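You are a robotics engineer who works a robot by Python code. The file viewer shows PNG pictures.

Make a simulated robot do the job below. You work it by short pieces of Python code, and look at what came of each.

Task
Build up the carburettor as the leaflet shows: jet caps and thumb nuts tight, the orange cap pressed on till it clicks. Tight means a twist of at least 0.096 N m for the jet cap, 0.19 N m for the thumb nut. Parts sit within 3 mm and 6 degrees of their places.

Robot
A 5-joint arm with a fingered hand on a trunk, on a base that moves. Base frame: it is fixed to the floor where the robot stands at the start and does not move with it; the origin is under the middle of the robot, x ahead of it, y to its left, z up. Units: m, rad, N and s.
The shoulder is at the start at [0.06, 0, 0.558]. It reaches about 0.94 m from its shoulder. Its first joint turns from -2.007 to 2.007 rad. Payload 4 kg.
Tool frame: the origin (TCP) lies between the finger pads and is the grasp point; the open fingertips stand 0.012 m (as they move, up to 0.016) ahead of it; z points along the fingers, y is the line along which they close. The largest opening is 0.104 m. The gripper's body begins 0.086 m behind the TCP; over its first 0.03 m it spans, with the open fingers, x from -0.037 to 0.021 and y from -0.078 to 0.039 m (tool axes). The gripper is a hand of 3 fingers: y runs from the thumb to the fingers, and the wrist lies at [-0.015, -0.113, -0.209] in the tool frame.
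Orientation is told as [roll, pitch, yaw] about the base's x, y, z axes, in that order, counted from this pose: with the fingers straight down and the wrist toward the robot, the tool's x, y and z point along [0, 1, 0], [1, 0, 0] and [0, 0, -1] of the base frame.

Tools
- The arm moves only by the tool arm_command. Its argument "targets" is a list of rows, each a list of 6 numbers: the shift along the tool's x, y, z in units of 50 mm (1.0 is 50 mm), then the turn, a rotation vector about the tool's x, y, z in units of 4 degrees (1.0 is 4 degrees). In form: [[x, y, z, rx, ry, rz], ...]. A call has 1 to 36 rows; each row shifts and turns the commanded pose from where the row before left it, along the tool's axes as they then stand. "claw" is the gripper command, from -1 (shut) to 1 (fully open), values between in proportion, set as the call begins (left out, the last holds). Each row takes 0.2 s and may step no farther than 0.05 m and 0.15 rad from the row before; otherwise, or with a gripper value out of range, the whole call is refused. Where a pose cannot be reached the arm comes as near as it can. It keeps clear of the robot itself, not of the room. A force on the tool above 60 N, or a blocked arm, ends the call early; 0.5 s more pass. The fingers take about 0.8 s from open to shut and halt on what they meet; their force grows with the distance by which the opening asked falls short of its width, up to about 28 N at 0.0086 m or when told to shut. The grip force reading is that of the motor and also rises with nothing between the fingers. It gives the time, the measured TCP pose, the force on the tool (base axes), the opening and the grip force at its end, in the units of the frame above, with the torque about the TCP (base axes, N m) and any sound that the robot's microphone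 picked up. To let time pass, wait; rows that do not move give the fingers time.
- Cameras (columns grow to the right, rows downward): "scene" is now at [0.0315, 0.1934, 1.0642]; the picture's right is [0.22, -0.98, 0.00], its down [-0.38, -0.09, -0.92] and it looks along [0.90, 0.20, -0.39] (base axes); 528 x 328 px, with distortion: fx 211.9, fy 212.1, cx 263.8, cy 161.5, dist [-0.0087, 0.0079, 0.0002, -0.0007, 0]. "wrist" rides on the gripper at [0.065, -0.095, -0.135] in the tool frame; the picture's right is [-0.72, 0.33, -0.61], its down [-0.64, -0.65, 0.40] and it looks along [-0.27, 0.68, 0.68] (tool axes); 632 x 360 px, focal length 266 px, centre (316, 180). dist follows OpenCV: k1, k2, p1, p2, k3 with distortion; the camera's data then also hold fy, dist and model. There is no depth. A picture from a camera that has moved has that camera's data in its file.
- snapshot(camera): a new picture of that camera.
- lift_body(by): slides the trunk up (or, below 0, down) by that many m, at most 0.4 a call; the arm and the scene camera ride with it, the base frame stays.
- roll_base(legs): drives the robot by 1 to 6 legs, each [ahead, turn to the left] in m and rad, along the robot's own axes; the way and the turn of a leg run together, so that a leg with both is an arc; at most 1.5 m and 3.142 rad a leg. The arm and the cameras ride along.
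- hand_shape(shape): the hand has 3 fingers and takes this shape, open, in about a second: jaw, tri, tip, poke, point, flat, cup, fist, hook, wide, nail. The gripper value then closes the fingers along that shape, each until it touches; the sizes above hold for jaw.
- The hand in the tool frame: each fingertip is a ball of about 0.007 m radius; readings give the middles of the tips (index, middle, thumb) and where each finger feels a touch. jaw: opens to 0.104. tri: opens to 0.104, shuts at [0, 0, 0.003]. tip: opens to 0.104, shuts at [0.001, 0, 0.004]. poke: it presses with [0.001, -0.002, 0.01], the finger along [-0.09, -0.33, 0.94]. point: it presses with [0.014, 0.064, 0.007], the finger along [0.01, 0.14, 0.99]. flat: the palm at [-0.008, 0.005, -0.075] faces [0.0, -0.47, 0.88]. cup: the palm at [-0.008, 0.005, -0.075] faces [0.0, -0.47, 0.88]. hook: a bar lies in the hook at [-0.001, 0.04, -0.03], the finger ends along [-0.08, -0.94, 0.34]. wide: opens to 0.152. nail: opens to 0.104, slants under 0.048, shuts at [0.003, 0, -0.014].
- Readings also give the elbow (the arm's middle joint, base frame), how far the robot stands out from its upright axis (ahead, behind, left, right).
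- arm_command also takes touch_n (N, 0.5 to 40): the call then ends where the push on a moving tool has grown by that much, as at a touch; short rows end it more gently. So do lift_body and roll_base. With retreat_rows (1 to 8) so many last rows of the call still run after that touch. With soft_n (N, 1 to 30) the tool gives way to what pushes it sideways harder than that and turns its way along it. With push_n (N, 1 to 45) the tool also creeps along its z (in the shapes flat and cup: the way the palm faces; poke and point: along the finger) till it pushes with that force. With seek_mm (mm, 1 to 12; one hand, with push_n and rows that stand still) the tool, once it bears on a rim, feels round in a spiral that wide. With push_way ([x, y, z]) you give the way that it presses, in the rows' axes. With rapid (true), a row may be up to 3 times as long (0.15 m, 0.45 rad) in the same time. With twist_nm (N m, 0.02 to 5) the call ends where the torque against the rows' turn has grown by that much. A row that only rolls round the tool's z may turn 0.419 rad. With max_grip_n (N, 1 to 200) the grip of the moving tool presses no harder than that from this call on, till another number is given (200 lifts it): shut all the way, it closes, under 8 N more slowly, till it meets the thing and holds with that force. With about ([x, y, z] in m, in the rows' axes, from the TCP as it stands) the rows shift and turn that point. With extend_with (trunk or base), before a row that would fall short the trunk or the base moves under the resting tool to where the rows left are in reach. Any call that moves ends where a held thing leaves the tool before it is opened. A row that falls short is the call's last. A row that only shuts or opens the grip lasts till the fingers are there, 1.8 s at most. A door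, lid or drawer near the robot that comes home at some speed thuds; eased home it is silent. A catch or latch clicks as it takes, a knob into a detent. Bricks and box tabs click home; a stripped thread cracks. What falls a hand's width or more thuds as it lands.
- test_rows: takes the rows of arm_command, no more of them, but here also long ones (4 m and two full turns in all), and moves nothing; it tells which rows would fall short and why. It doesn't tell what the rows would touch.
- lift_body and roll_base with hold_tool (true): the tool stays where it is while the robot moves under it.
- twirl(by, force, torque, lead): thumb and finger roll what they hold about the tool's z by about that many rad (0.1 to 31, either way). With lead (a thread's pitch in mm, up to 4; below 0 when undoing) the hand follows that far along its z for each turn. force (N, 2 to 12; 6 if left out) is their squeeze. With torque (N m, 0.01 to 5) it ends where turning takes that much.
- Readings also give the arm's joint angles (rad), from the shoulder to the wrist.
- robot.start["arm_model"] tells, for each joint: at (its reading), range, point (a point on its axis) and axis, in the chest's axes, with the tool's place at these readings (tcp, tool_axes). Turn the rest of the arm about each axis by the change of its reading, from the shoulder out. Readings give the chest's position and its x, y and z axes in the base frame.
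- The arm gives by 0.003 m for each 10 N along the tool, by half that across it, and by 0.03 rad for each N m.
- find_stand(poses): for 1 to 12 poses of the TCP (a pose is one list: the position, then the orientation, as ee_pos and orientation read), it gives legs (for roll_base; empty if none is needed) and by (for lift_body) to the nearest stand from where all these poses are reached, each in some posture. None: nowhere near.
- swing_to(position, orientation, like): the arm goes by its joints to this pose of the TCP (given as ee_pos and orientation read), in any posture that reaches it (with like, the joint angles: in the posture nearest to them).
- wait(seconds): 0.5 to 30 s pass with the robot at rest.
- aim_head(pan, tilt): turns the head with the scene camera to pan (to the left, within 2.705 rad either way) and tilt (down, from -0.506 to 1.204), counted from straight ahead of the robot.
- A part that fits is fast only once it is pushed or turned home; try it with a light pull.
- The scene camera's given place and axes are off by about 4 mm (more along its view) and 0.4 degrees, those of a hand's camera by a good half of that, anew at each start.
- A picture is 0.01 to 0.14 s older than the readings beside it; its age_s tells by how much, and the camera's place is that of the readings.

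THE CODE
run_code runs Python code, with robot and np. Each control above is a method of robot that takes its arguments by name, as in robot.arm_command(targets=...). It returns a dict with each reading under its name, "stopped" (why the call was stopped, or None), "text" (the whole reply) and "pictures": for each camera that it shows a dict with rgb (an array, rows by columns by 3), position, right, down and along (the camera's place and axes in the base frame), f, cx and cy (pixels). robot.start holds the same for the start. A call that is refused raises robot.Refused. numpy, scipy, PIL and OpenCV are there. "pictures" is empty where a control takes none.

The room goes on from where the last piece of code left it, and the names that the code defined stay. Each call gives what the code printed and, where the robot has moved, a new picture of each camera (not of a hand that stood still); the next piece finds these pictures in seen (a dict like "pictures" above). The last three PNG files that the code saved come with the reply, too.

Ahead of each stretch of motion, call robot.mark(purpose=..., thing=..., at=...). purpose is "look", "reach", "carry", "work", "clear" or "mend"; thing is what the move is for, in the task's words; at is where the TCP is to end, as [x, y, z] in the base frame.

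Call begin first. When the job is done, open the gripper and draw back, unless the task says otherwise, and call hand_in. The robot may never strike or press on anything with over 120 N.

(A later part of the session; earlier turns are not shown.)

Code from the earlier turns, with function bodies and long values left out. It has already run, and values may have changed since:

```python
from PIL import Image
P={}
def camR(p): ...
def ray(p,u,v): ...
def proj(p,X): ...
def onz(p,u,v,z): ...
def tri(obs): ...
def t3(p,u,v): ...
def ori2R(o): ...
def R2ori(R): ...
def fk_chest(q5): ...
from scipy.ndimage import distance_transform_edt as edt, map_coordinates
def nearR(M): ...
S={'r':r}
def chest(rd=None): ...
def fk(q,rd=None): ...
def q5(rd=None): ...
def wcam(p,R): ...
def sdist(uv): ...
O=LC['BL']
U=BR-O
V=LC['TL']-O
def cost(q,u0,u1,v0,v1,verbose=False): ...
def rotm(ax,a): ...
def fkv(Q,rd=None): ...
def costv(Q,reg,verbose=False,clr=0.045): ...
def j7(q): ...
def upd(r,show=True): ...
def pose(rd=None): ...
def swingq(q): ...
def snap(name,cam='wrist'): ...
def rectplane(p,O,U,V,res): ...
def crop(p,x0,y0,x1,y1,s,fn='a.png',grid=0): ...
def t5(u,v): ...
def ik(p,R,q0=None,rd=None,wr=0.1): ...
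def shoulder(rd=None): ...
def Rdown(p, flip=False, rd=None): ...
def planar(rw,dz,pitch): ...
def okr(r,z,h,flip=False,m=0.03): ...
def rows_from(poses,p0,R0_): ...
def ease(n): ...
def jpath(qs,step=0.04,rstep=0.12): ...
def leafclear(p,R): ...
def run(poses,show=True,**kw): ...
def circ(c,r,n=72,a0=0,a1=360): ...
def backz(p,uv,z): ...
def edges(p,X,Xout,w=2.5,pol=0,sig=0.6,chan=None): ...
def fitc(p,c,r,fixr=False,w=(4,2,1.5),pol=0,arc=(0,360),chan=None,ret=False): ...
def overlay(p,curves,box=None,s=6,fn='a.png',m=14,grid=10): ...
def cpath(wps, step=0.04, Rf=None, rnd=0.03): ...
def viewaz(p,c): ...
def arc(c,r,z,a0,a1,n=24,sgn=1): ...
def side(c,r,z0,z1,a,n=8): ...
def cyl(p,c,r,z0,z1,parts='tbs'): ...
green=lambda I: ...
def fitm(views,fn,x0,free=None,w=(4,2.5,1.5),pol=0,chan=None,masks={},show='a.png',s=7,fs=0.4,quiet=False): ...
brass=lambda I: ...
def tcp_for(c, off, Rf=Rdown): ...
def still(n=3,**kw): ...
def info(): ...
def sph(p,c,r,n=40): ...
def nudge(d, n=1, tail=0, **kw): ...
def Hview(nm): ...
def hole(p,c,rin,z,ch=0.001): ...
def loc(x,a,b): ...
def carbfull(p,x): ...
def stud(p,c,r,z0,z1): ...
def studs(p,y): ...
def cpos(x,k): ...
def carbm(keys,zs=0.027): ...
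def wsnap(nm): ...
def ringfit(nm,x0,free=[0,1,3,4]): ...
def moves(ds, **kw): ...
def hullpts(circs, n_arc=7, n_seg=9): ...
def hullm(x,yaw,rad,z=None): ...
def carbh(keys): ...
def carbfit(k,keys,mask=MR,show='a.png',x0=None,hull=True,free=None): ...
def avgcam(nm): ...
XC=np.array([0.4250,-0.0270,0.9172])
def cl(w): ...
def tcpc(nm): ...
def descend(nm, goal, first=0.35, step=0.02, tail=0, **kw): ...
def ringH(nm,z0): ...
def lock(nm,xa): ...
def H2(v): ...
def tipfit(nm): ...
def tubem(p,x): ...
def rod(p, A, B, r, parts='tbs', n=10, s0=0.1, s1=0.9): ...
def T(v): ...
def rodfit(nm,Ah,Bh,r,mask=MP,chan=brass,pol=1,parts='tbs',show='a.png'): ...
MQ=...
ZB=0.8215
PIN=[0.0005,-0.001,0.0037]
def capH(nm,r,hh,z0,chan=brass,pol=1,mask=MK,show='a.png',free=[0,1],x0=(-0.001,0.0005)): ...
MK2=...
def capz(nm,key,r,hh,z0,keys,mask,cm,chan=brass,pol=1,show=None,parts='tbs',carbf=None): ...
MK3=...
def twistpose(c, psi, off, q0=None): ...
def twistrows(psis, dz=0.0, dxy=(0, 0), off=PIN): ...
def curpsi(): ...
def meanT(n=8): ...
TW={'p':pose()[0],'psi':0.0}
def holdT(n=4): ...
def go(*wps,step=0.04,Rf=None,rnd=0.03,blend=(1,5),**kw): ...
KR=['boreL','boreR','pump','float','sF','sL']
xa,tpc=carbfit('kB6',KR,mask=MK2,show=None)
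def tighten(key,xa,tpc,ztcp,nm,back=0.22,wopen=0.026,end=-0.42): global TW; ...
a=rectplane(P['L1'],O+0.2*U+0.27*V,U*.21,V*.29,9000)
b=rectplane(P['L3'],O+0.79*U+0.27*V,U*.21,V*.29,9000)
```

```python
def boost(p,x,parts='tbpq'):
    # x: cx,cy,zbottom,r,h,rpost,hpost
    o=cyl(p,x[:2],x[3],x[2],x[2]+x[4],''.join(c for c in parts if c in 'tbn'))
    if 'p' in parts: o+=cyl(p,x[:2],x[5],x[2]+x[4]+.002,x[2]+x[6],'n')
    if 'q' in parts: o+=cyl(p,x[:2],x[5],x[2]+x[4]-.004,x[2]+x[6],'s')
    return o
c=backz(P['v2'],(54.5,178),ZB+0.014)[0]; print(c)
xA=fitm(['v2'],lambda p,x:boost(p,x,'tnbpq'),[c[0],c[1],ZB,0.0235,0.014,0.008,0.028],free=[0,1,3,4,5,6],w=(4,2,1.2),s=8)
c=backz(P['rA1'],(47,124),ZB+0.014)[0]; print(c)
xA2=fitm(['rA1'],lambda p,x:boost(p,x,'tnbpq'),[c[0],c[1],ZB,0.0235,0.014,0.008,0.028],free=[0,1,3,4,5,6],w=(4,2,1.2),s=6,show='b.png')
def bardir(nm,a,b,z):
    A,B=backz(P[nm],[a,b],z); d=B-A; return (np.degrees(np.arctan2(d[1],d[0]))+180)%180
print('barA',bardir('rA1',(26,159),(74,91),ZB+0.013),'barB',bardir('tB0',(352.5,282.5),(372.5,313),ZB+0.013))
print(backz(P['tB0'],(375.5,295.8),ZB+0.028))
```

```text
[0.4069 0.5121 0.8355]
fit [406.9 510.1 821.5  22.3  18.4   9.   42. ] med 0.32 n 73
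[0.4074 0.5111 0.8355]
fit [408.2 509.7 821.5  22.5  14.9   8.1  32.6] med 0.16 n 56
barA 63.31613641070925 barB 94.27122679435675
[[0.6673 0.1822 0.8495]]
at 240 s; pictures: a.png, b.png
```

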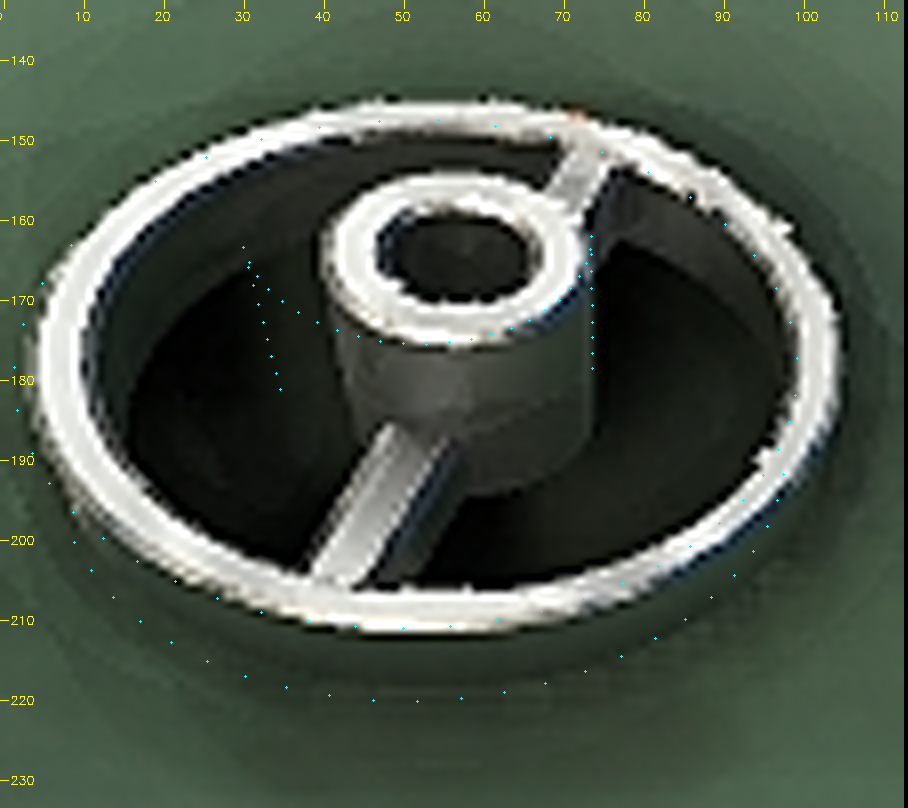

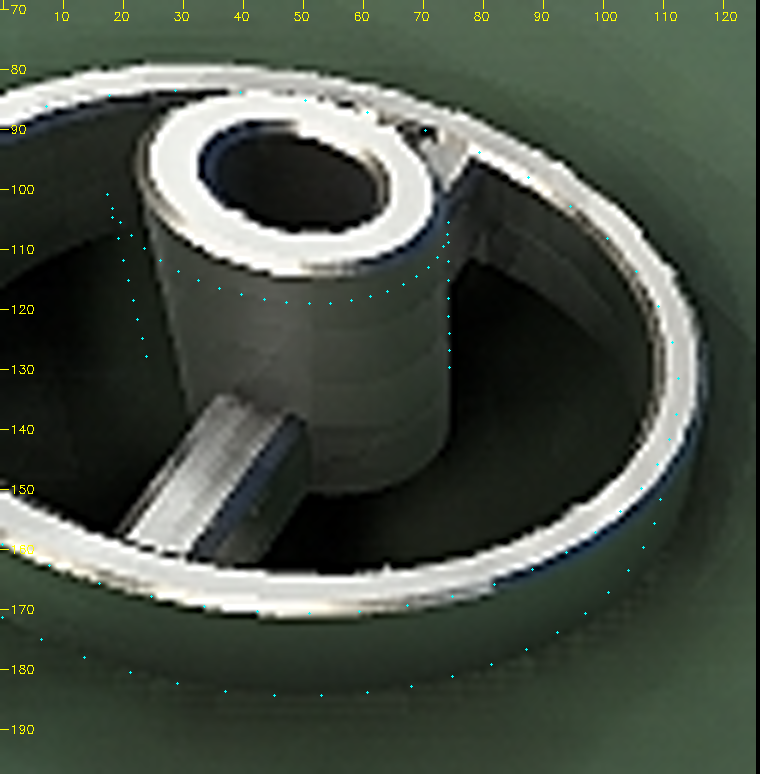

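```python
def boostrim(p,x):
    return [arc(x[:2],x[3],x[2]+x[4],0,355,48),arc(x[:2],x[5],x[2]+x[6],0,350,30)]
for nm,uv,uv2 in (('v2',(54.5,178),(56.3,164.5)),('rA1',(47,124),(48.5,99))):
    c=backz(P[nm],uv,ZB+0.014)[0]
    for hh in np.arange(0.02,0.04,0.002): pass
    hs=np.arange(0.02,0.04,0.0005); hp=hs[np.argmin([np.linalg.norm(proj(P[nm],[c[0],c[1],ZB+h_])[0]-uv2) for h_ in hs])]; print(hp)
    xA=fitm([nm],boostrim,[c[0],c[1],ZB,0.0235,0.014,0.0072,hp],free=[0,1,3,5,6],w=(3,2,1.2),s=7,pol=-1,show='a.png' if nm=='v2' else None)
    xA3=fitm([nm],lambda p,x:boost(p,x,'b'),xA,free=[2],w=(4,2,1.2),pol=1,show=None)
```

```text
0.033500000000000016
fit [408.8 513.  821.5  23.6  14.    7.4  31.4] med 0.18 n 72
fit [408.8 513.  818.6  23.6  14.    7.4  31.4] med 0.05 n 5
0.032000000000000015
fit [408.8 512.  821.5  23.6  14.    7.4  31.3] med 0.19 n 60
fit [408.8 512.  821.5  23.6  14.    7.4  31.3] med 0.0 n 1
at 240 s; pictures: a.png
```

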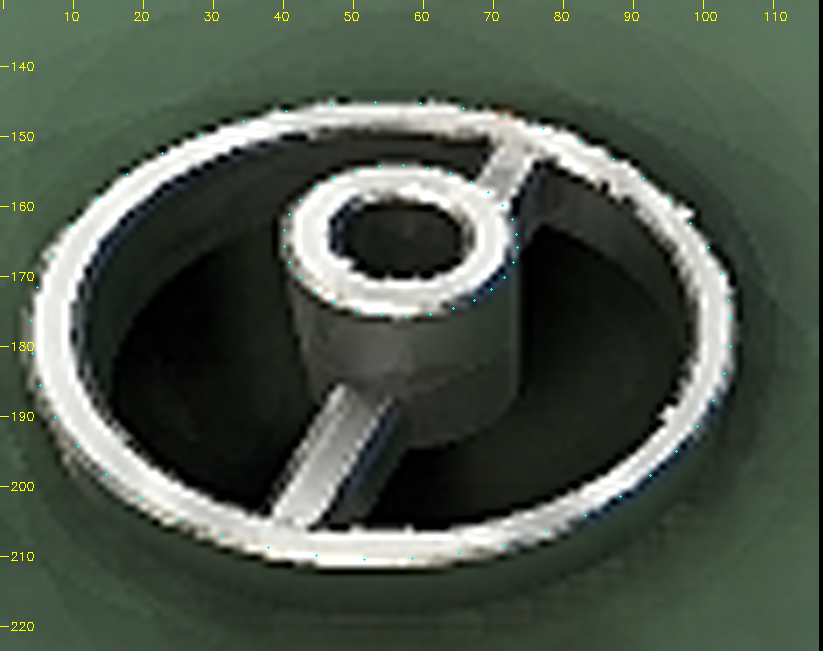

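```python
HB=0.0314
BB=backz(P['tB0'],(375.5,295.8),ZB+HB)[0]; print(BB)
robot.mark(purpose='clear',thing='jet cap',at=[0.461,-0.05,0.99])
still(1,claw=cl(0.032))
robot.mark(purpose='reach',thing='booster venturi',at=[BB[0],BB[1],BB[2]-0.002])
go(pose()[0]+[0,0,0.065],[0.58,0.1,0.98],BB+[0,0,0.08],BB+[0,0,0.035],rnd=0.04); wsnap('bB0')
crop('bB0',215,190,325,300,9,'a.png',10)
```

```text
[0.6639 0.1842 0.8529]
t 241.2 pos [0.4623, -0.0529, 0.9284] ori [0.041, 0.004, -0.216] F [0.1, -0.3, 0.1] T [0.01, -0.01, 0.02] w 0.0333 g 0.0 stop None
t 244.1 pos [0.6626, 0.1845, 0.8864] ori [0.001, 0.0, 0.259] F [-0.4, 0.4, -0.2] T [0.0, -0.05, 0.02] w 0.0336 g 0.0 stop None
   err [-1.2647  0.2711 -1.5   ] [0.001  0.0003 0.0007]
at 244 s; pictures: scene, wrist, a.png
```

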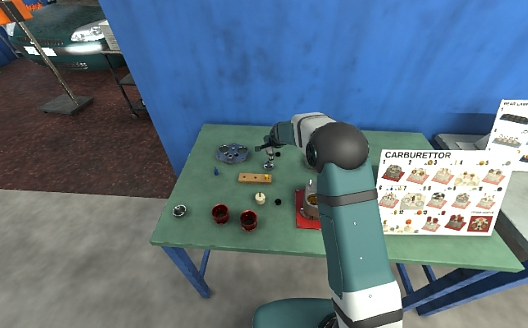

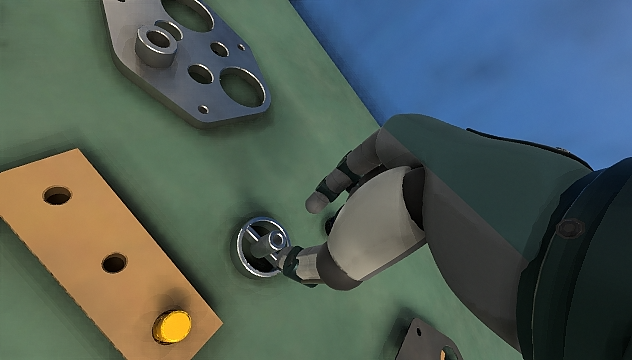

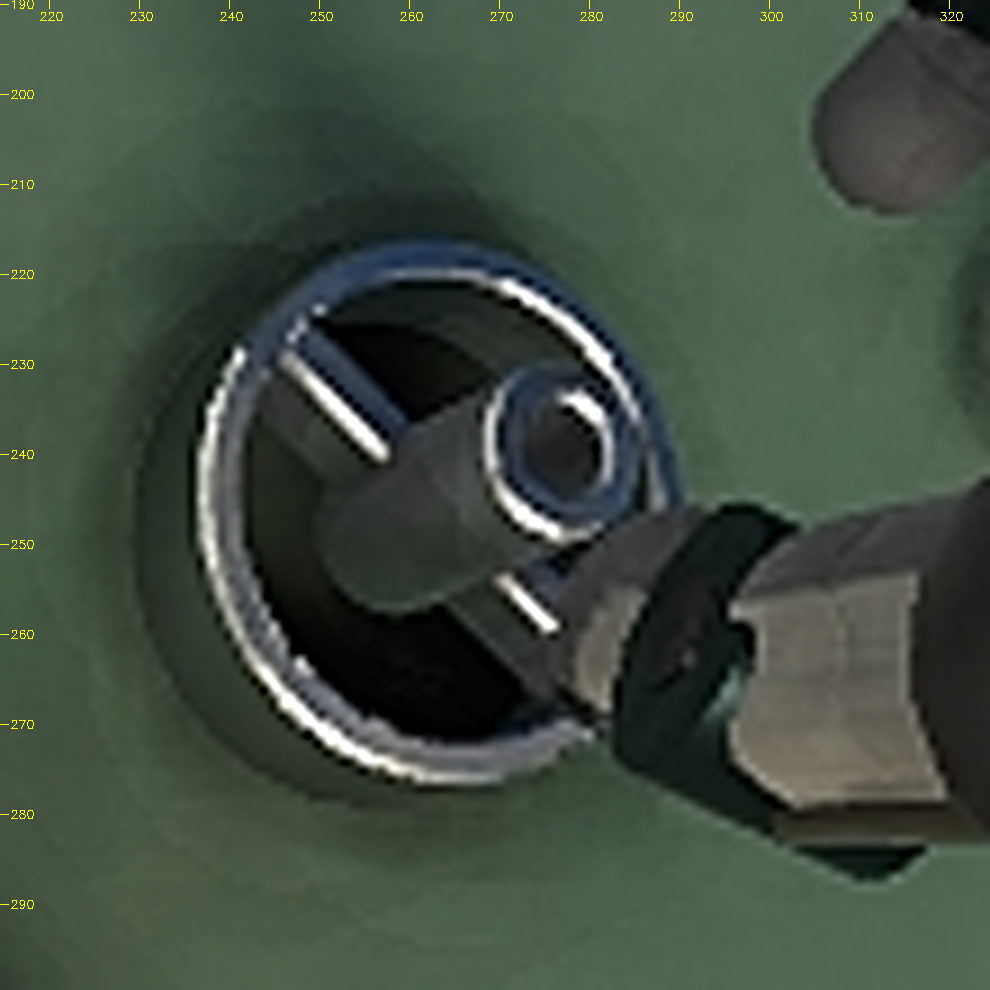

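```python
blue=lambda I:np.minimum(I[...,2]-0.6*I[...,1],60)*2
c=backz(P['bB0'],(277.3,239.3),ZB+HB)[0]; print(c)
xb=fitm(['bB0'],boostrim,[c[0],c[1],ZB,0.0235,0.014,0.0074,HB],free=[0,1,3,6],w=(3,2,1.2),s=10,pol=-1,chan=blue,masks={'bB0':MQ},show='b.png')
print('bar',bardir('bB0',(246.3,229),(276,259.5),ZB+0.014))
g=tcp_for([xb[0],xb[1],ZB+0.0255],PIN)
descend('bB0',g,first=0.5,step=0.015); wsnap('bB1')
still(1,claw=-1,max_grip_n=10); info(); wsnap('bB2')
Image.fromarray(np.hstack([crop(k,240,190,335,285,8,None,10) for k in('bB1','bB2')])).save('a.png')
```

```text
[0.6619 0.1849 0.8529]
fit [661.3 185.3 821.5  24.   14.    7.4  31.8] med 0.18 n 57
bar 95.18424861969255
t 245.2 pos [0.6638, 0.1841, 0.8525] ori [0.001, 0.0, 0.259] F [-0.1, -0.1, -0.6] T [0.01, -0.02, 0.04] w 0.0336 g 0.0 stop None
t 246.9 pos [0.6637, 0.1842, 0.8527] ori [0.001, 0.0, 0.259] F [0.4, -0.1, 0.2] T [0.01, 0.0, -0.02] w 0.009 g 9.9 stop None
mean force: [-0.14, 0.07, 0.27]
shape: tip
fingertips: [[0.0005, 0.0083, 0.0042], [-0.0087, -0.0039, -0.0531], [0.0007, -0.0142, 0.0025]]
touch: [[-0.0001, 0.005, 0.0038], -, [0.001, -0.0086, 0.0034]]
at 247 s; pictures: scene, wrist, b.png, a.png
```

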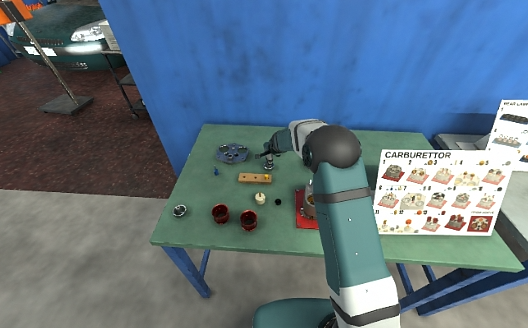

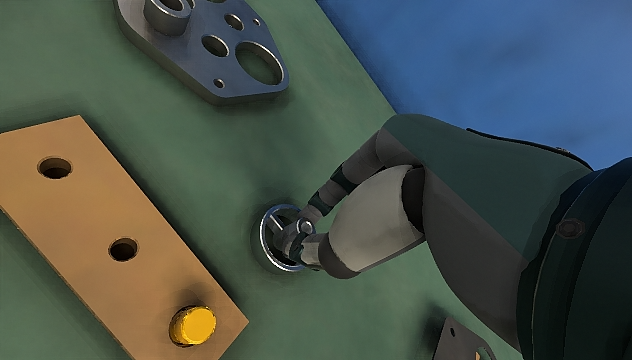

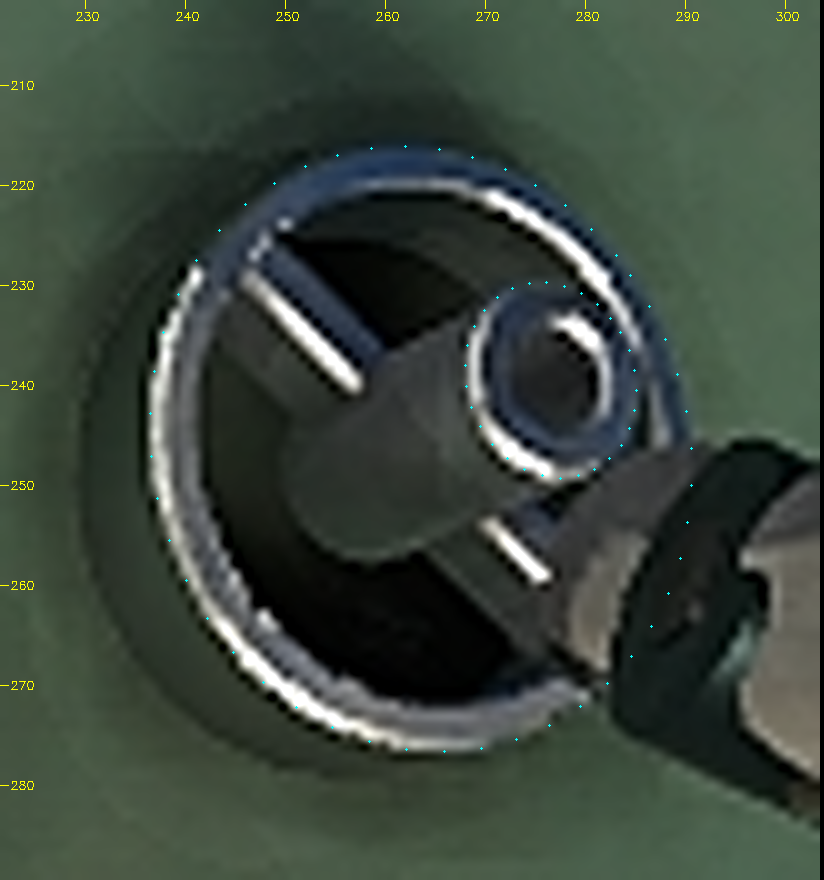

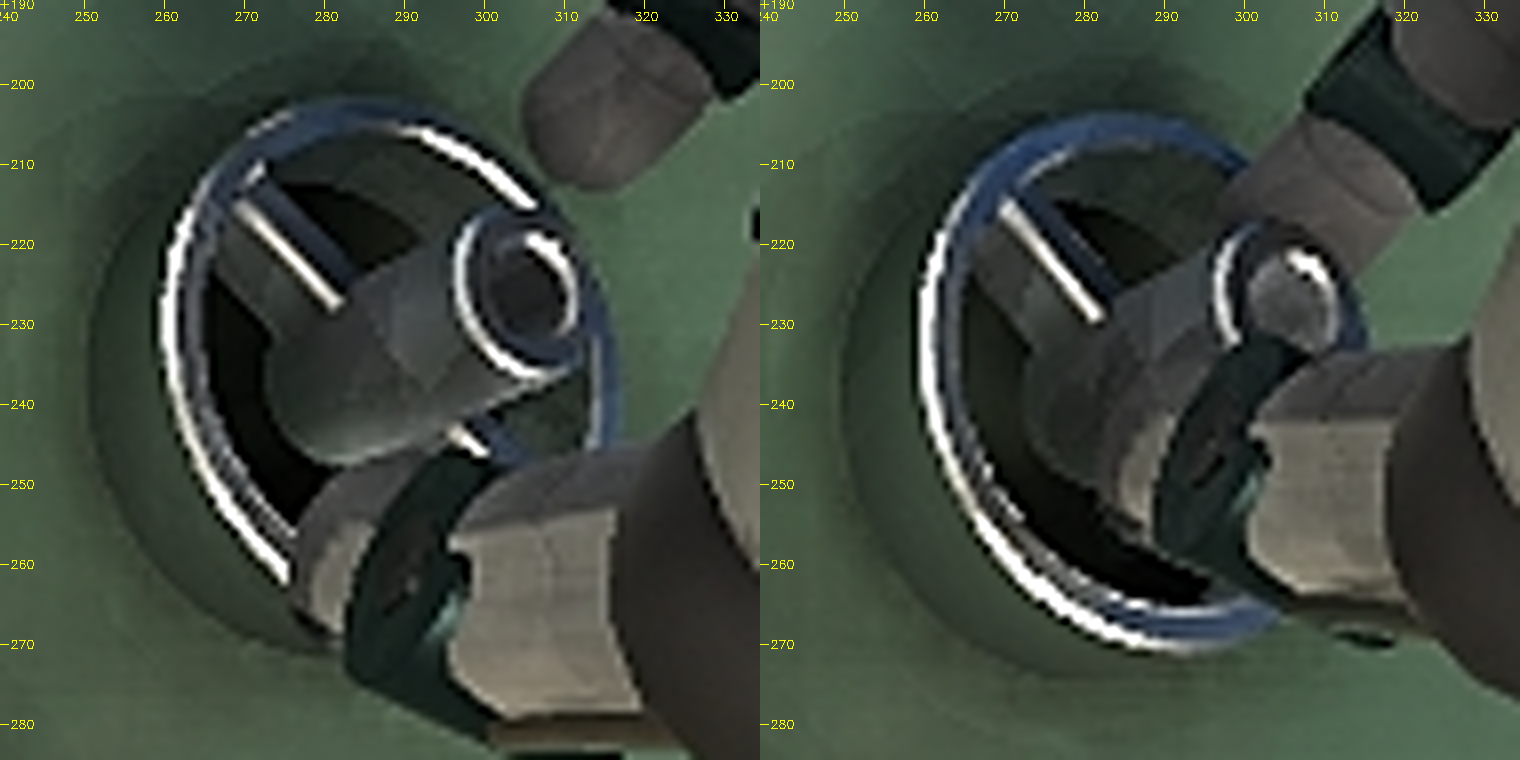

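```python
zb=ZB-tcpc('bB2')[2]; print(zb)
MB=[(280,250),(282,240),(290,233),(298,230),(312,231),(316,224),(296,216),(299,208),(308,196),(330,165),(385,112),(632,160),(632,360),(440,360),(430,248),(350,280),(320,273),(302,266),(288,259)]
def boostH(nm,zb,show='a.png',chan=blue):
    h=Hview(nm); x=fitm([h],lambda p,x:[arc(x[:2],x[2],zb+0.014,0,355,60)],[-0.002,0.0005,0.024],chan=chan,pol=-1,masks={h:MB},w=(4,2,1.2),s=10,show=show)
    return np.array([x[0],x[1],zb])
boostH('bB2',zb,None)
robot.mark(purpose='carry',thing='booster venturi',at=[0.428,0.018,0.932])
p0=pose()[0]
go(p0+[0,0,0.05],step=0.025); wsnap('bB3'); Gh=boostH('bB3',zb,None)
j=cpos(XC,'boreL'); t=tcp_for([j[0],j[1],XC[2]+0.008],T(Gh))
go(p0+[-0.02,-0.01,0.15],[0.48,0.06,1.005],t+[0,0,0.045],t+[0,0,0.01],t,rnd=0.035); info(); wsnap('bB4')
MBB=[(246,240),(252,215),(275,198),(300,200),(308,190),(330,165),(385,112),(632,160),(632,360),(440,360),(430,248),(350,283),(320,278),(285,279),(258,266)]
xa,tpc=carbfit('bB4',['boreL','boreR','pump','sF','sL'],mask=MBB,show='b.png')
Gh=boostH('bB4',zb)
tp,tR=pose(); d=np.r_[cpos(xa,'boreL'),xa[2]]-(tpc+tR@T(Gh)); print(d*1000)
```

```text
-0.030567783805372062
fit [-1.5 -0.2 24.1] med 0.16 n 41
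t 248.1 pos [0.663, 0.185, 0.9009] ori [0.001, 0.0, 0.259] F [-0.2, 0.1, -0.2] T [-0.02, 0.0, 0.04] w 0.0085 g 9.9 stop None
   err [-0.7  0.8 -1.8] [0.001  0.0003 0.0002]
fit [-0.9 -0.4 24.6] med 0.15 n 38
t 250.9 pos [0.4261, 0.0197, 0.9561] ori [0.001, 0.006, 0.011] F [0.3, -1.1, -0.1] T [0.03, 0.0, 0.01] w 0.0085 g 9.9 stop None
   err [-0.4817  0.2647  0.3322] [0.0009 0.006  0.0017]
shape: tip
fingertips: [[0.0005, 0.0083, 0.0042], [-0.0084, -0.0025, -0.0577], [0.0007, -0.0142, 0.0025]]
touch: [[0.0007, 0.0054, 0.0034], -, [0.0013, -0.0088, 0.0031]]
fit [424.8 -27.  917.4] med 0.19 n 173
bB4 true TCP [426.5697  19.9394 956.2743] read [426.1  19.7 956.1]
fit [-1.6 -0.2 23.9] med 0.16 n 40
[ 0.9003 -0.7209 -8.5163]
at 251 s; pictures: scene, wrist, b.png, a.png
```

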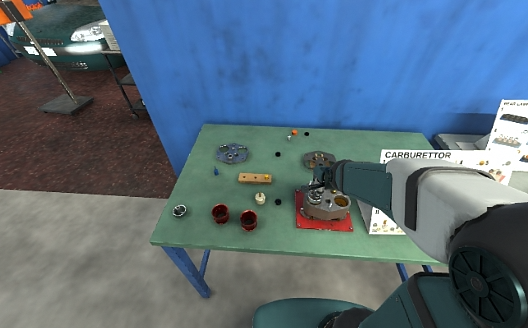

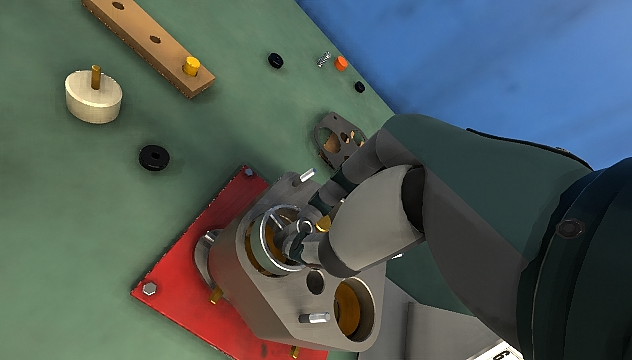

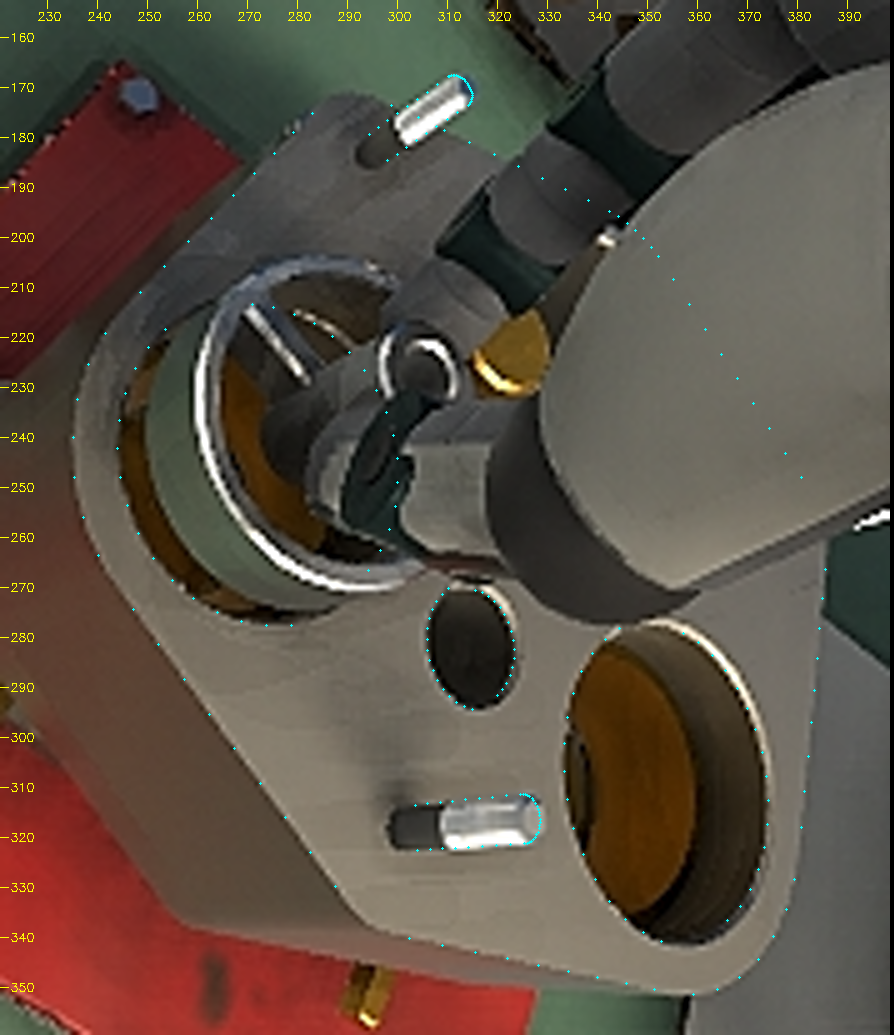

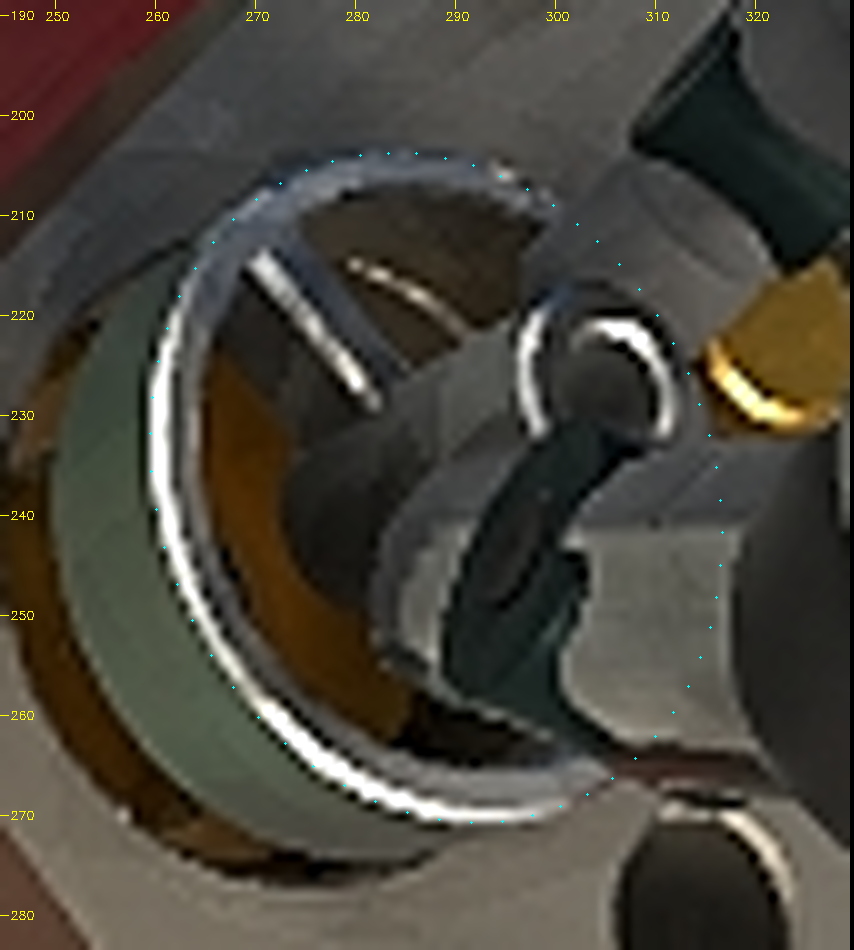

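```python
moves([[0.0012,-0.0011,-0.003]]+[[0,0,-0.003]]*8,touch_n=3); info(); wsnap('bB5')
xa,tpc=carbfit('bB5',['boreR','pump','sF','sL'],mask=MBB,show=None); print((np.r_[cpos(xa,'boreL'),xa[2]]-tpc)*1000)
Gh=boostH('bB5',zb)
```

```text
t 252.7 pos [0.4284, 0.0164, 0.944] ori [-0.001, 0.004, 0.009] F [0.1, 0.4, -0.5] T [0.0, -0.02, 0.03] w 0.0084 g 9.9 stop stopped in row 7: the force on the tool changed by as much as was asked; the commanded pose now lies on the row's line, as far along as the tool got
shape: tip
fingertips: [[0.0009, 0.0102, 0.0043], [-0.0084, -0.0025, -0.0577], [0.0003, -0.0144, 0.0029]]
touch: [[0.0013, 0.005, 0.0041], -, [0.0021, -0.008, 0.0023]]
stopped in row 7: the force on the tool changed by as much as was asked; the commanded pose now lies on the row's line, as far along as the tool got
fit [425.5 -28.1 917.9] med 0.18 n 151
bB5 true TCP [427.7022  17.99   943.1835] read [428.4  16.4 944. ]
[ -1.9984   1.0046 -25.9835]
fit [-0.6 -0.2 24.1] med 0.14 n 42
at 253 s; pictures: scene, wrist, a.png
```

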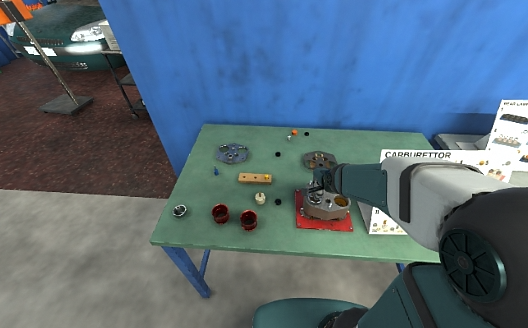

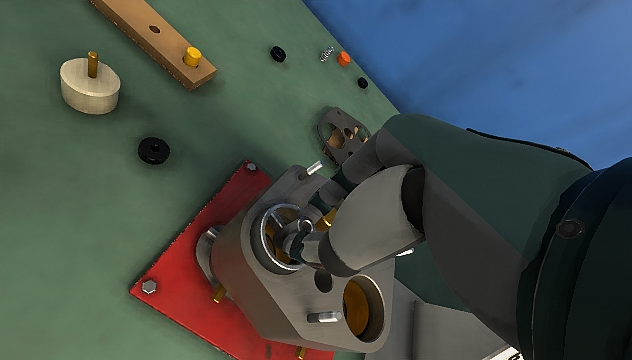

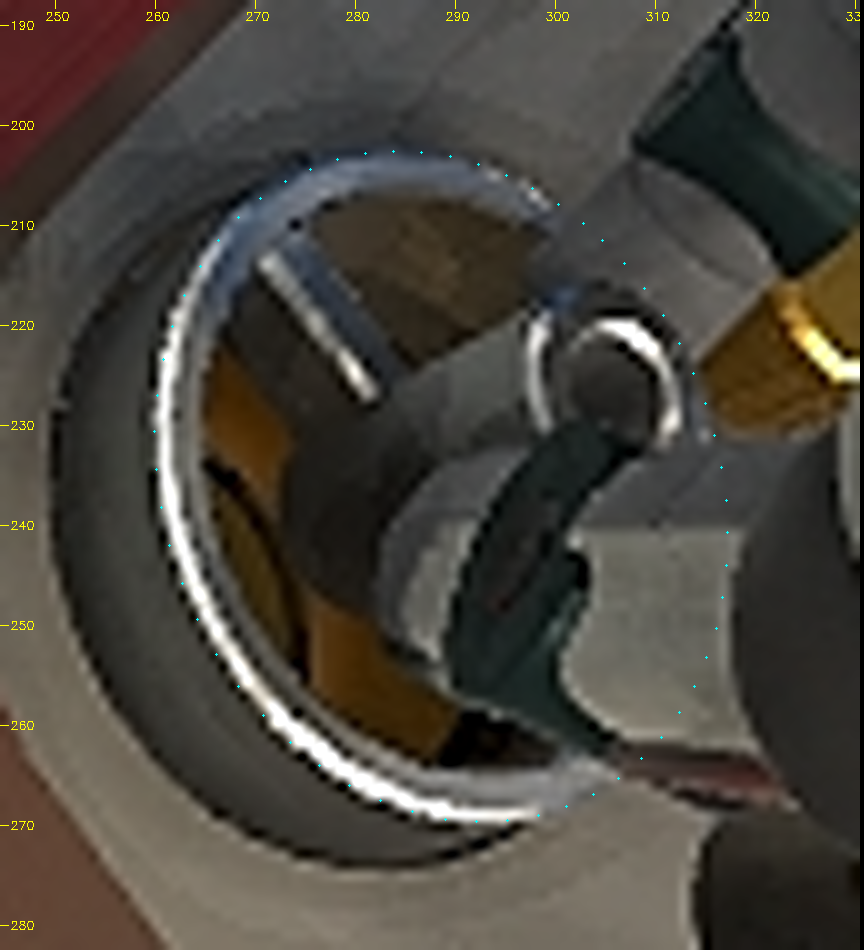

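```python
moves([[0,0.0003,0]]+[[0,0,0]]*6,push_n=4); info(); wsnap('bB6')
xa,tpc=carbfit('bB6',['boreR','pump','sF','sL'],mask=MBB,show=None); print((np.r_[cpos(xa,'boreL'),xa[2]]-tpc)*1000)
Gh=boostH('bB6',zb)
```

```text
t 254.3 pos [0.4267, 0.0184, 0.9328] ori [-0.001, 0.004, 0.011] F [0.5, -0.2, -0.6] T [0.01, -0.01, 0.0] w 0.0084 g 10.1 stop None
mean force: [0.51, -0.02, -0.28]
shape: tip
fingertips: [[0.0009, 0.0102, 0.0043], [-0.0084, -0.0025, -0.0577], [0.0003, -0.0144, 0.0029]]
touch: [[0.0011, 0.0052, 0.0034], -, [0.001, -0.0075, 0.003]]
fit [424.6 -27.2 916.4] med 0.18 n 140
bB6 true TCP [427.2311  18.3205 934.1363] read [426.7  18.4 932.8]
[ -1.5273   0.6741 -16.9363]
fit [-0.6 -0.2 24. ] med 0.18 n 41
at 254 s; pictures: scene, wrist, a.png
```

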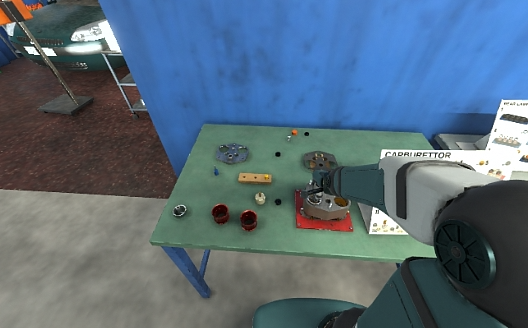

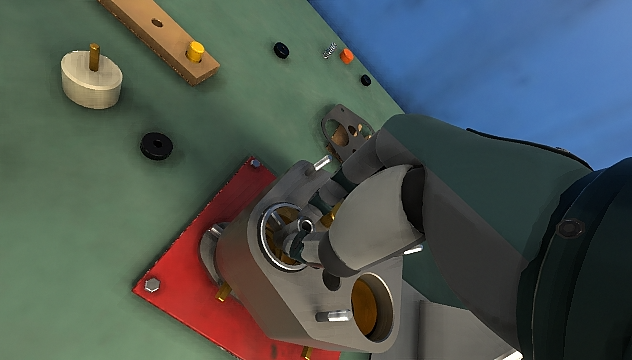

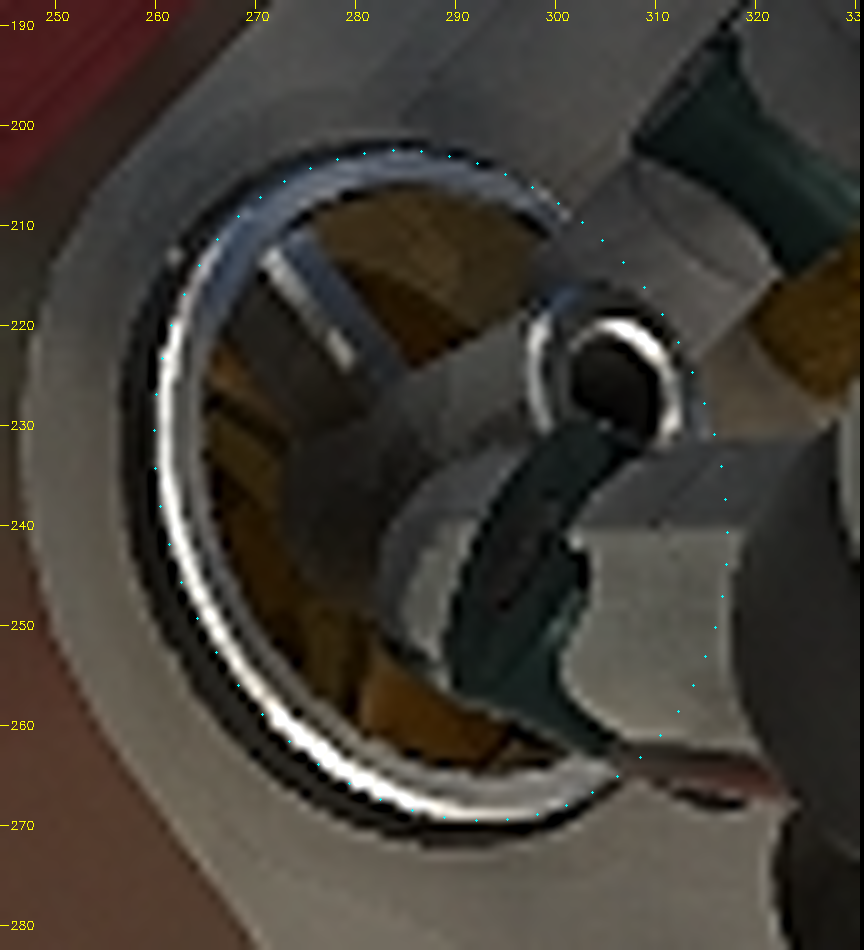

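```python
def linefit(nm,a,b,z,w=2):
    # direction of a bright line between two pixels, laid on height z
    p=P[nm]; I=p['rgb'].astype(float).mean(2); a=np.array(a,float);b=np.array(b,float); n=np.array([b[1]-a[1],a[0]-b[0]]); n/=np.linalg.norm(n); pts=[]
    for t in np.linspace(0,1,14):
        s=np.arange(-w,w+.01,.1); q=a+t*(b-a)+s[:,None]*n; v=map_coordinates(I,[q[:,1],q[:,0]],order=1); v=np.clip(v-(v.min()+v.max())/2,0,None); pts.append((q*v[:,None]).sum(0)/v.sum())
    B=backz(p,pts,z)[:,:2]; d=np.linalg.svd(B-B.mean(0))[2][0]; return np.degrees(np.arctan2(d[1],d[0]))%180
for nm,a,b in (('bB0',(247,230),(256.5,239.5)),('bB1',(270,215.5),(281,227)),('bB2',(270.7,215.5),(281.5,229)),('bB4',(270.5,214.5),(281.5,228.5)),('bB5',(271.7,213.7),(281.3,227))):
    z=ZB+0.013 if nm<'bB3' else tcpc(nm)[2]+zb+0.014
    print(nm,linefit(nm,a,b,z))
```

```text
bB0 95.4717386724571
bB1 95.74588008656346
bB2 90.4780327393424
bB4 76.0381903829201
bB5 73.39752916424902
at 254 s; pictures: none, as the robot has not moved
```

```python
moves([[0,0,-0.0015]]*4,touch_n=2.5); info()
robot.mark(purpose='work',thing='booster venturi',at=S['r']['ee_pos'])
TW={'p':pose()[0],'psi':0.0}
upd(robot.arm_command(targets=twistrows(list(np.linspace(0.03,0.27,7)),dz=0.0005),max_grip_n=5)); info(); print(curpsi()); wsnap('bB7')
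xa,tpc=carbfit('bB7',['boreR','pump','sF','sL'],mask=MBB,show=None); print((np.r_[cpos(xa,'boreL'),xa[2]]-tpc)*1000)
crop('bB7',240,190,335,285,10,'a.png',10)
```

```text
t 255.7 pos [0.4272, 0.0189, 0.9313] ori [0.0, 0.001, 0.008] F [-0.7, 0.9, 1.4] T [0.02, -0.04, 0.0] w 0.0084 g 9.9 stop stopped in row 4: the force on the tool changed by as much as was asked; the commanded pose now lies on the row's line, as far along as the tool got
shape: tip
fingertips: [[0.0009, 0.0102, 0.0043], [-0.0084, -0.0025, -0.0577], [0.0013, -0.014, 0.0033]]
touch: [[0.0014, 0.0062, 0.0032], -, [0.0014, -0.0098, 0.003]]
stopped in row 4: the force on the tool changed by as much as was asked; the commanded pose now lies on the row's line, as far along as the tool got
t 257.6 pos [0.4279, 0.0187, 0.9313] ori [-0.184, -0.003, 0.278] F [-0.6, 0.0, 0.3] T [0.0, 0.01, -0.01] w 0.0094 g 4.9 stop None
shape: tip
fingertips: [[0.0009, 0.0102, 0.0043], [-0.0076, -0.0019, -0.0572], [0.0001, -0.0153, 0.0027]]
touch: [[0.0008, 0.005, 0.0044], -, [0.0007, -0.0087, 0.0023]]
0.2697998921099064
fit [425.  -26.9 917.5] med 0.18 n 109
bB7 true TCP [427.7115  19.0169 931.558 ] read [427.9  18.7 931.3]
[ -2.0077  -0.0222 -14.358 ]
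at 258 s; pictures: scene, wrist, a.png
```

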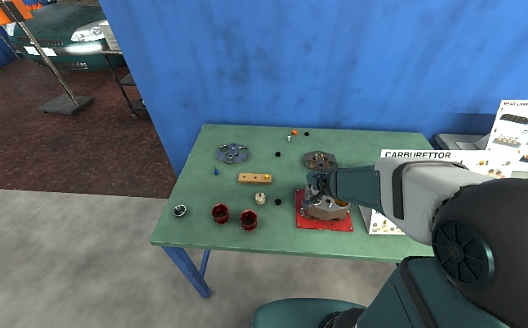

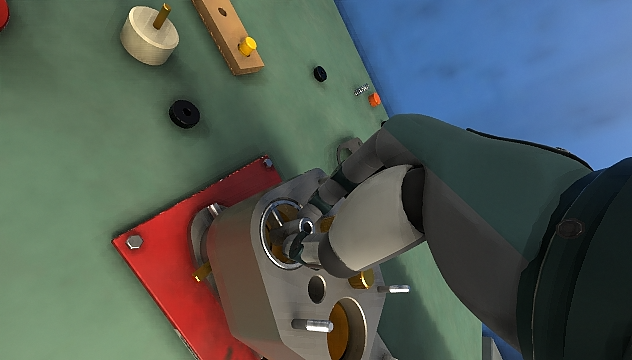

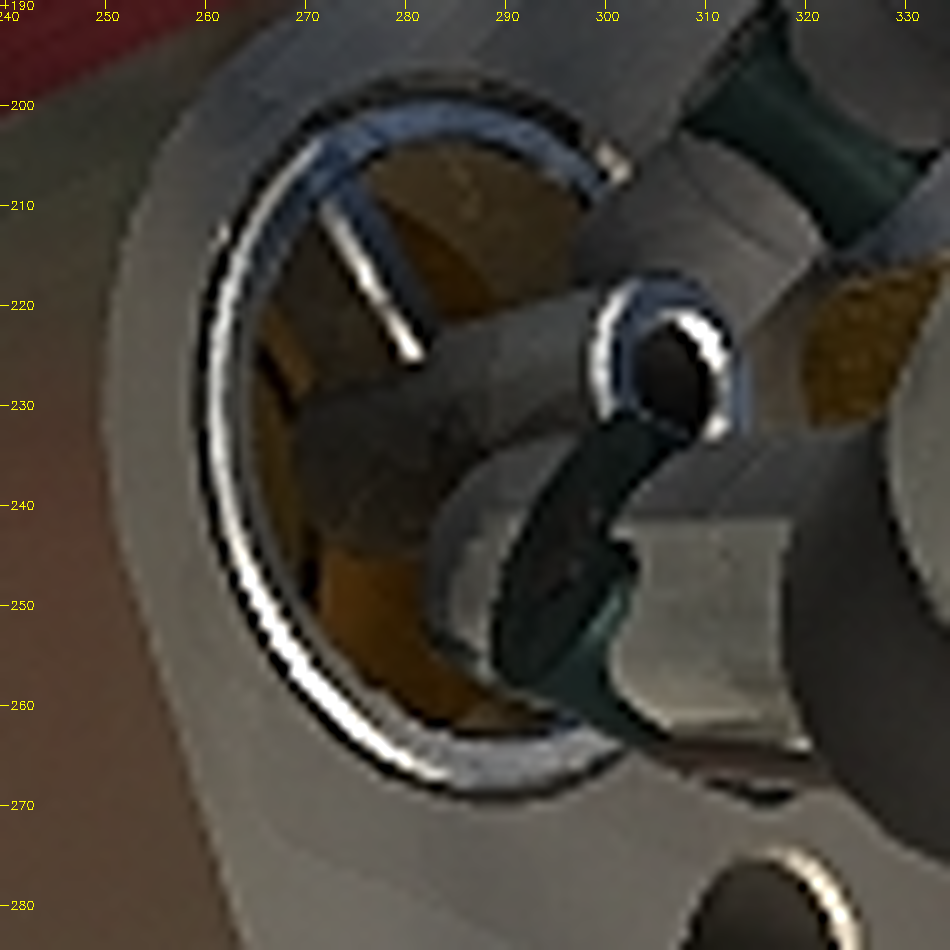

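```python
print(linefit('bB7',(273,211.5),(280.5,224.5),xa[2]-0.002))
B=backz(P['bB7'],[(273.6,208.3),(282.6,223.3)],xa[2]-0.0012); print(B[:,:2]-cpos(xa,'boreL'))
```

```text
88.45317903347257
[[0.0008 0.0197]
 [0.0007 0.0073]]
at 258 s; pictures: none, as the robot has not moved
```

```python
robot.mark(purpose='clear',thing='booster venturi',at=[0.428,0.02,0.99])
still(1,claw=cl(0.028))
BA=np.array([0.4088,0.5125,ZB+HB])
robot.mark(purpose='reach',thing='booster venturi',at=[BA[0],BA[1],BA[2]-0.002])
go(pose()[0]+[0.002,0,0.06],[0.44,0.25,0.98],BA+[0,0,0.08],BA+[0,0,0.035],rnd=0.04); wsnap('bA0')
xb=fitm(['bA0'],boostrim,[BA[0],BA[1],ZB,0.024,0.014,0.0074,0.0318],free=[0,1],w=(4,2,1.2),s=10,pol=-1,chan=blue,masks={'bA0':MQ},show='a.png')
```

```text
t 258.9 pos [0.4276, 0.0184, 0.9315] ori [-0.184, -0.003, 0.276] F [-0.4, 0.1, -0.6] T [-0.01, 0.0, -0.03] w 0.0279 g 0.0 stop None
t 262.6 pos [0.4094, 0.5129, 0.8867] ori [0.001, 0.008, 0.909] F [0.6, 0.5, 0.7] T [0.01, -0.02, -0.03] w 0.0281 g 0.1 stop None
   err [ 0.6  0.4 -1.2] [-0.0057  0.0057 -0.0001]
fit [408.9 513.5 821.5  24.   14.    7.4  31.8] med 0.12 n 53
at 263 s; pictures: scene, wrist, a.png
```

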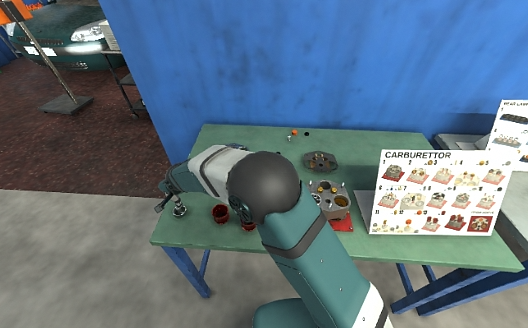

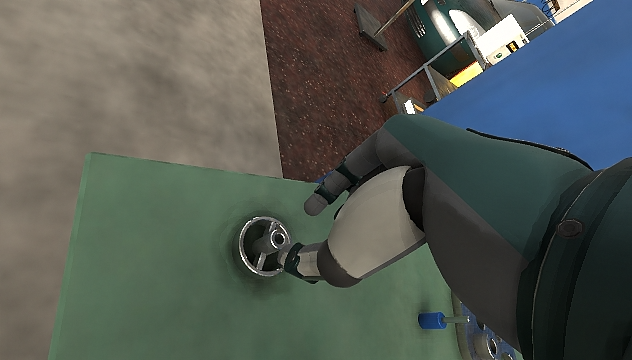

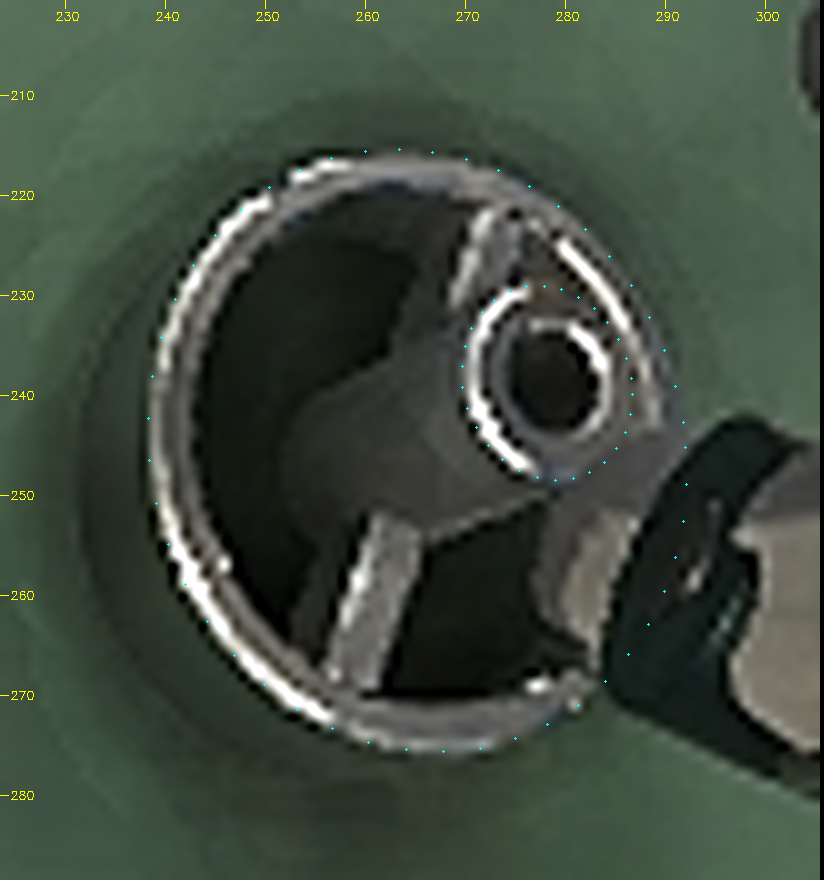

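```python
xb=fitm(['bA0'],boostrim,[xb[0],xb[1],ZB,0.0238,0.0155,0.0074,0.033],free=[0,1],w=(3,2,1.2),pol=-1,chan=blue,masks={'bA0':MQ},show=None)
g=tcp_for([xb[0],xb[1],ZB+0.0265],PIN)
descend('bA0',g,first=0.5,step=0.015)
still(1,claw=-1,max_grip_n=10); info(); wsnap('bA2')
zb=ZB-tcpc('bA2')[2]; print(zb)
def boostH(nm,zb,show='a.png',chan=blue):
    h=Hview(nm); x=fitm([h],lambda p,x:[arc(x[:2],x[2],zb+0.0155,0,355,60)],[-0.002,0.0005,0.024],chan=chan,pol=-1,masks={h:MB},w=(4,2,1.2),s=10,show=show)
    return np.array([x[0],x[1],zb])
Gh=boostH('bA2',zb,None)
robot.mark(purpose='carry',thing='booster venturi',at=[0.426,-0.074,0.932])
p0=pose()[0]
j=cpos(XC,'boreR'); t=tcp_for([j[0],j[1],XC[2]+0.008],T(Gh))
go(p0+[0,0,0.11],[0.45,0.2,1.0],t+[0,0.02,0.05],t+[0,0,0.02],t,rnd=0.035); info(); wsnap('bA4')
KA=['boreL','boreR','pump','float','sF','sL']
xa,tpc=carbfit('bA4',['boreR','pump','float','sF','sL'],mask=MBB,show='b.png')
Gh=boostH('bA4',zb)
tp,tR=pose(); d=np.r_[cpos(xa,'boreR'),xa[2]]-(tpc+tR@T(Gh)); print(d*1000)
```

```text
fit [408.1 513.2 821.5  23.8  15.5   7.4  33. ] med 0.16 n 53
t 263.8 pos [0.4083, 0.513, 0.8503] ori [0.001, 0.008, 0.909] F [0.5, -0.7, -0.4] T [0.04, 0.02, 0.01] w 0.0281 g 0.1 stop None
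t 265.3 pos [0.4084, 0.513, 0.8503] ori [0.001, 0.008, 0.909] F [0.0, -0.8, -0.2] T [0.02, -0.01, 0.0] w 0.0115 g 10.0 stop None
mean force: [0.19, 0.23, 0.0]
shape: tip
fingertips: [[0.0018, 0.0091, 0.0039], [-0.0083, -0.0042, -0.0519], [-0.0007, -0.0147, 0.0022]]
touch: [[0.0015, 0.0039, 0.0038], -, [-0.0012, -0.0101, 0.0023]]
-0.028491552061001513
fit [-3.3  0.4 24. ] med 0.15 n 40
t 269.8 pos [0.4285, -0.0738, 0.9516] ori [-0.002, -0.004, -0.22] F [-0.7, -0.2, -0.1] T [0.01, -0.01, 0.01] w 0.011 g 9.5 stop None
   err [ 1.1027  0.3169 -2.0916] [-0.0028 -0.0035  0.0032]
shape: tip
fingertips: [[0.0018, 0.0091, 0.0039], [-0.0075, -0.0017, -0.0589], [0.0006, -0.015, 0.0032]]
touch: [[0.0005, 0.0054, 0.004], -, [0.0004, -0.009, 0.0038]]
fit [424.4 -28.1 916.1] med 0.18 n 205
bA4 true TCP [428.7977 -73.3565 952.9823] read [428.5 -73.8 951.6]
fit [-2.9  0.9 23.8] med 0.14 n 42
[-1.9284 -1.1183 -7.2774]
at 270 s; pictures: scene, wrist, b.png, a.png
```

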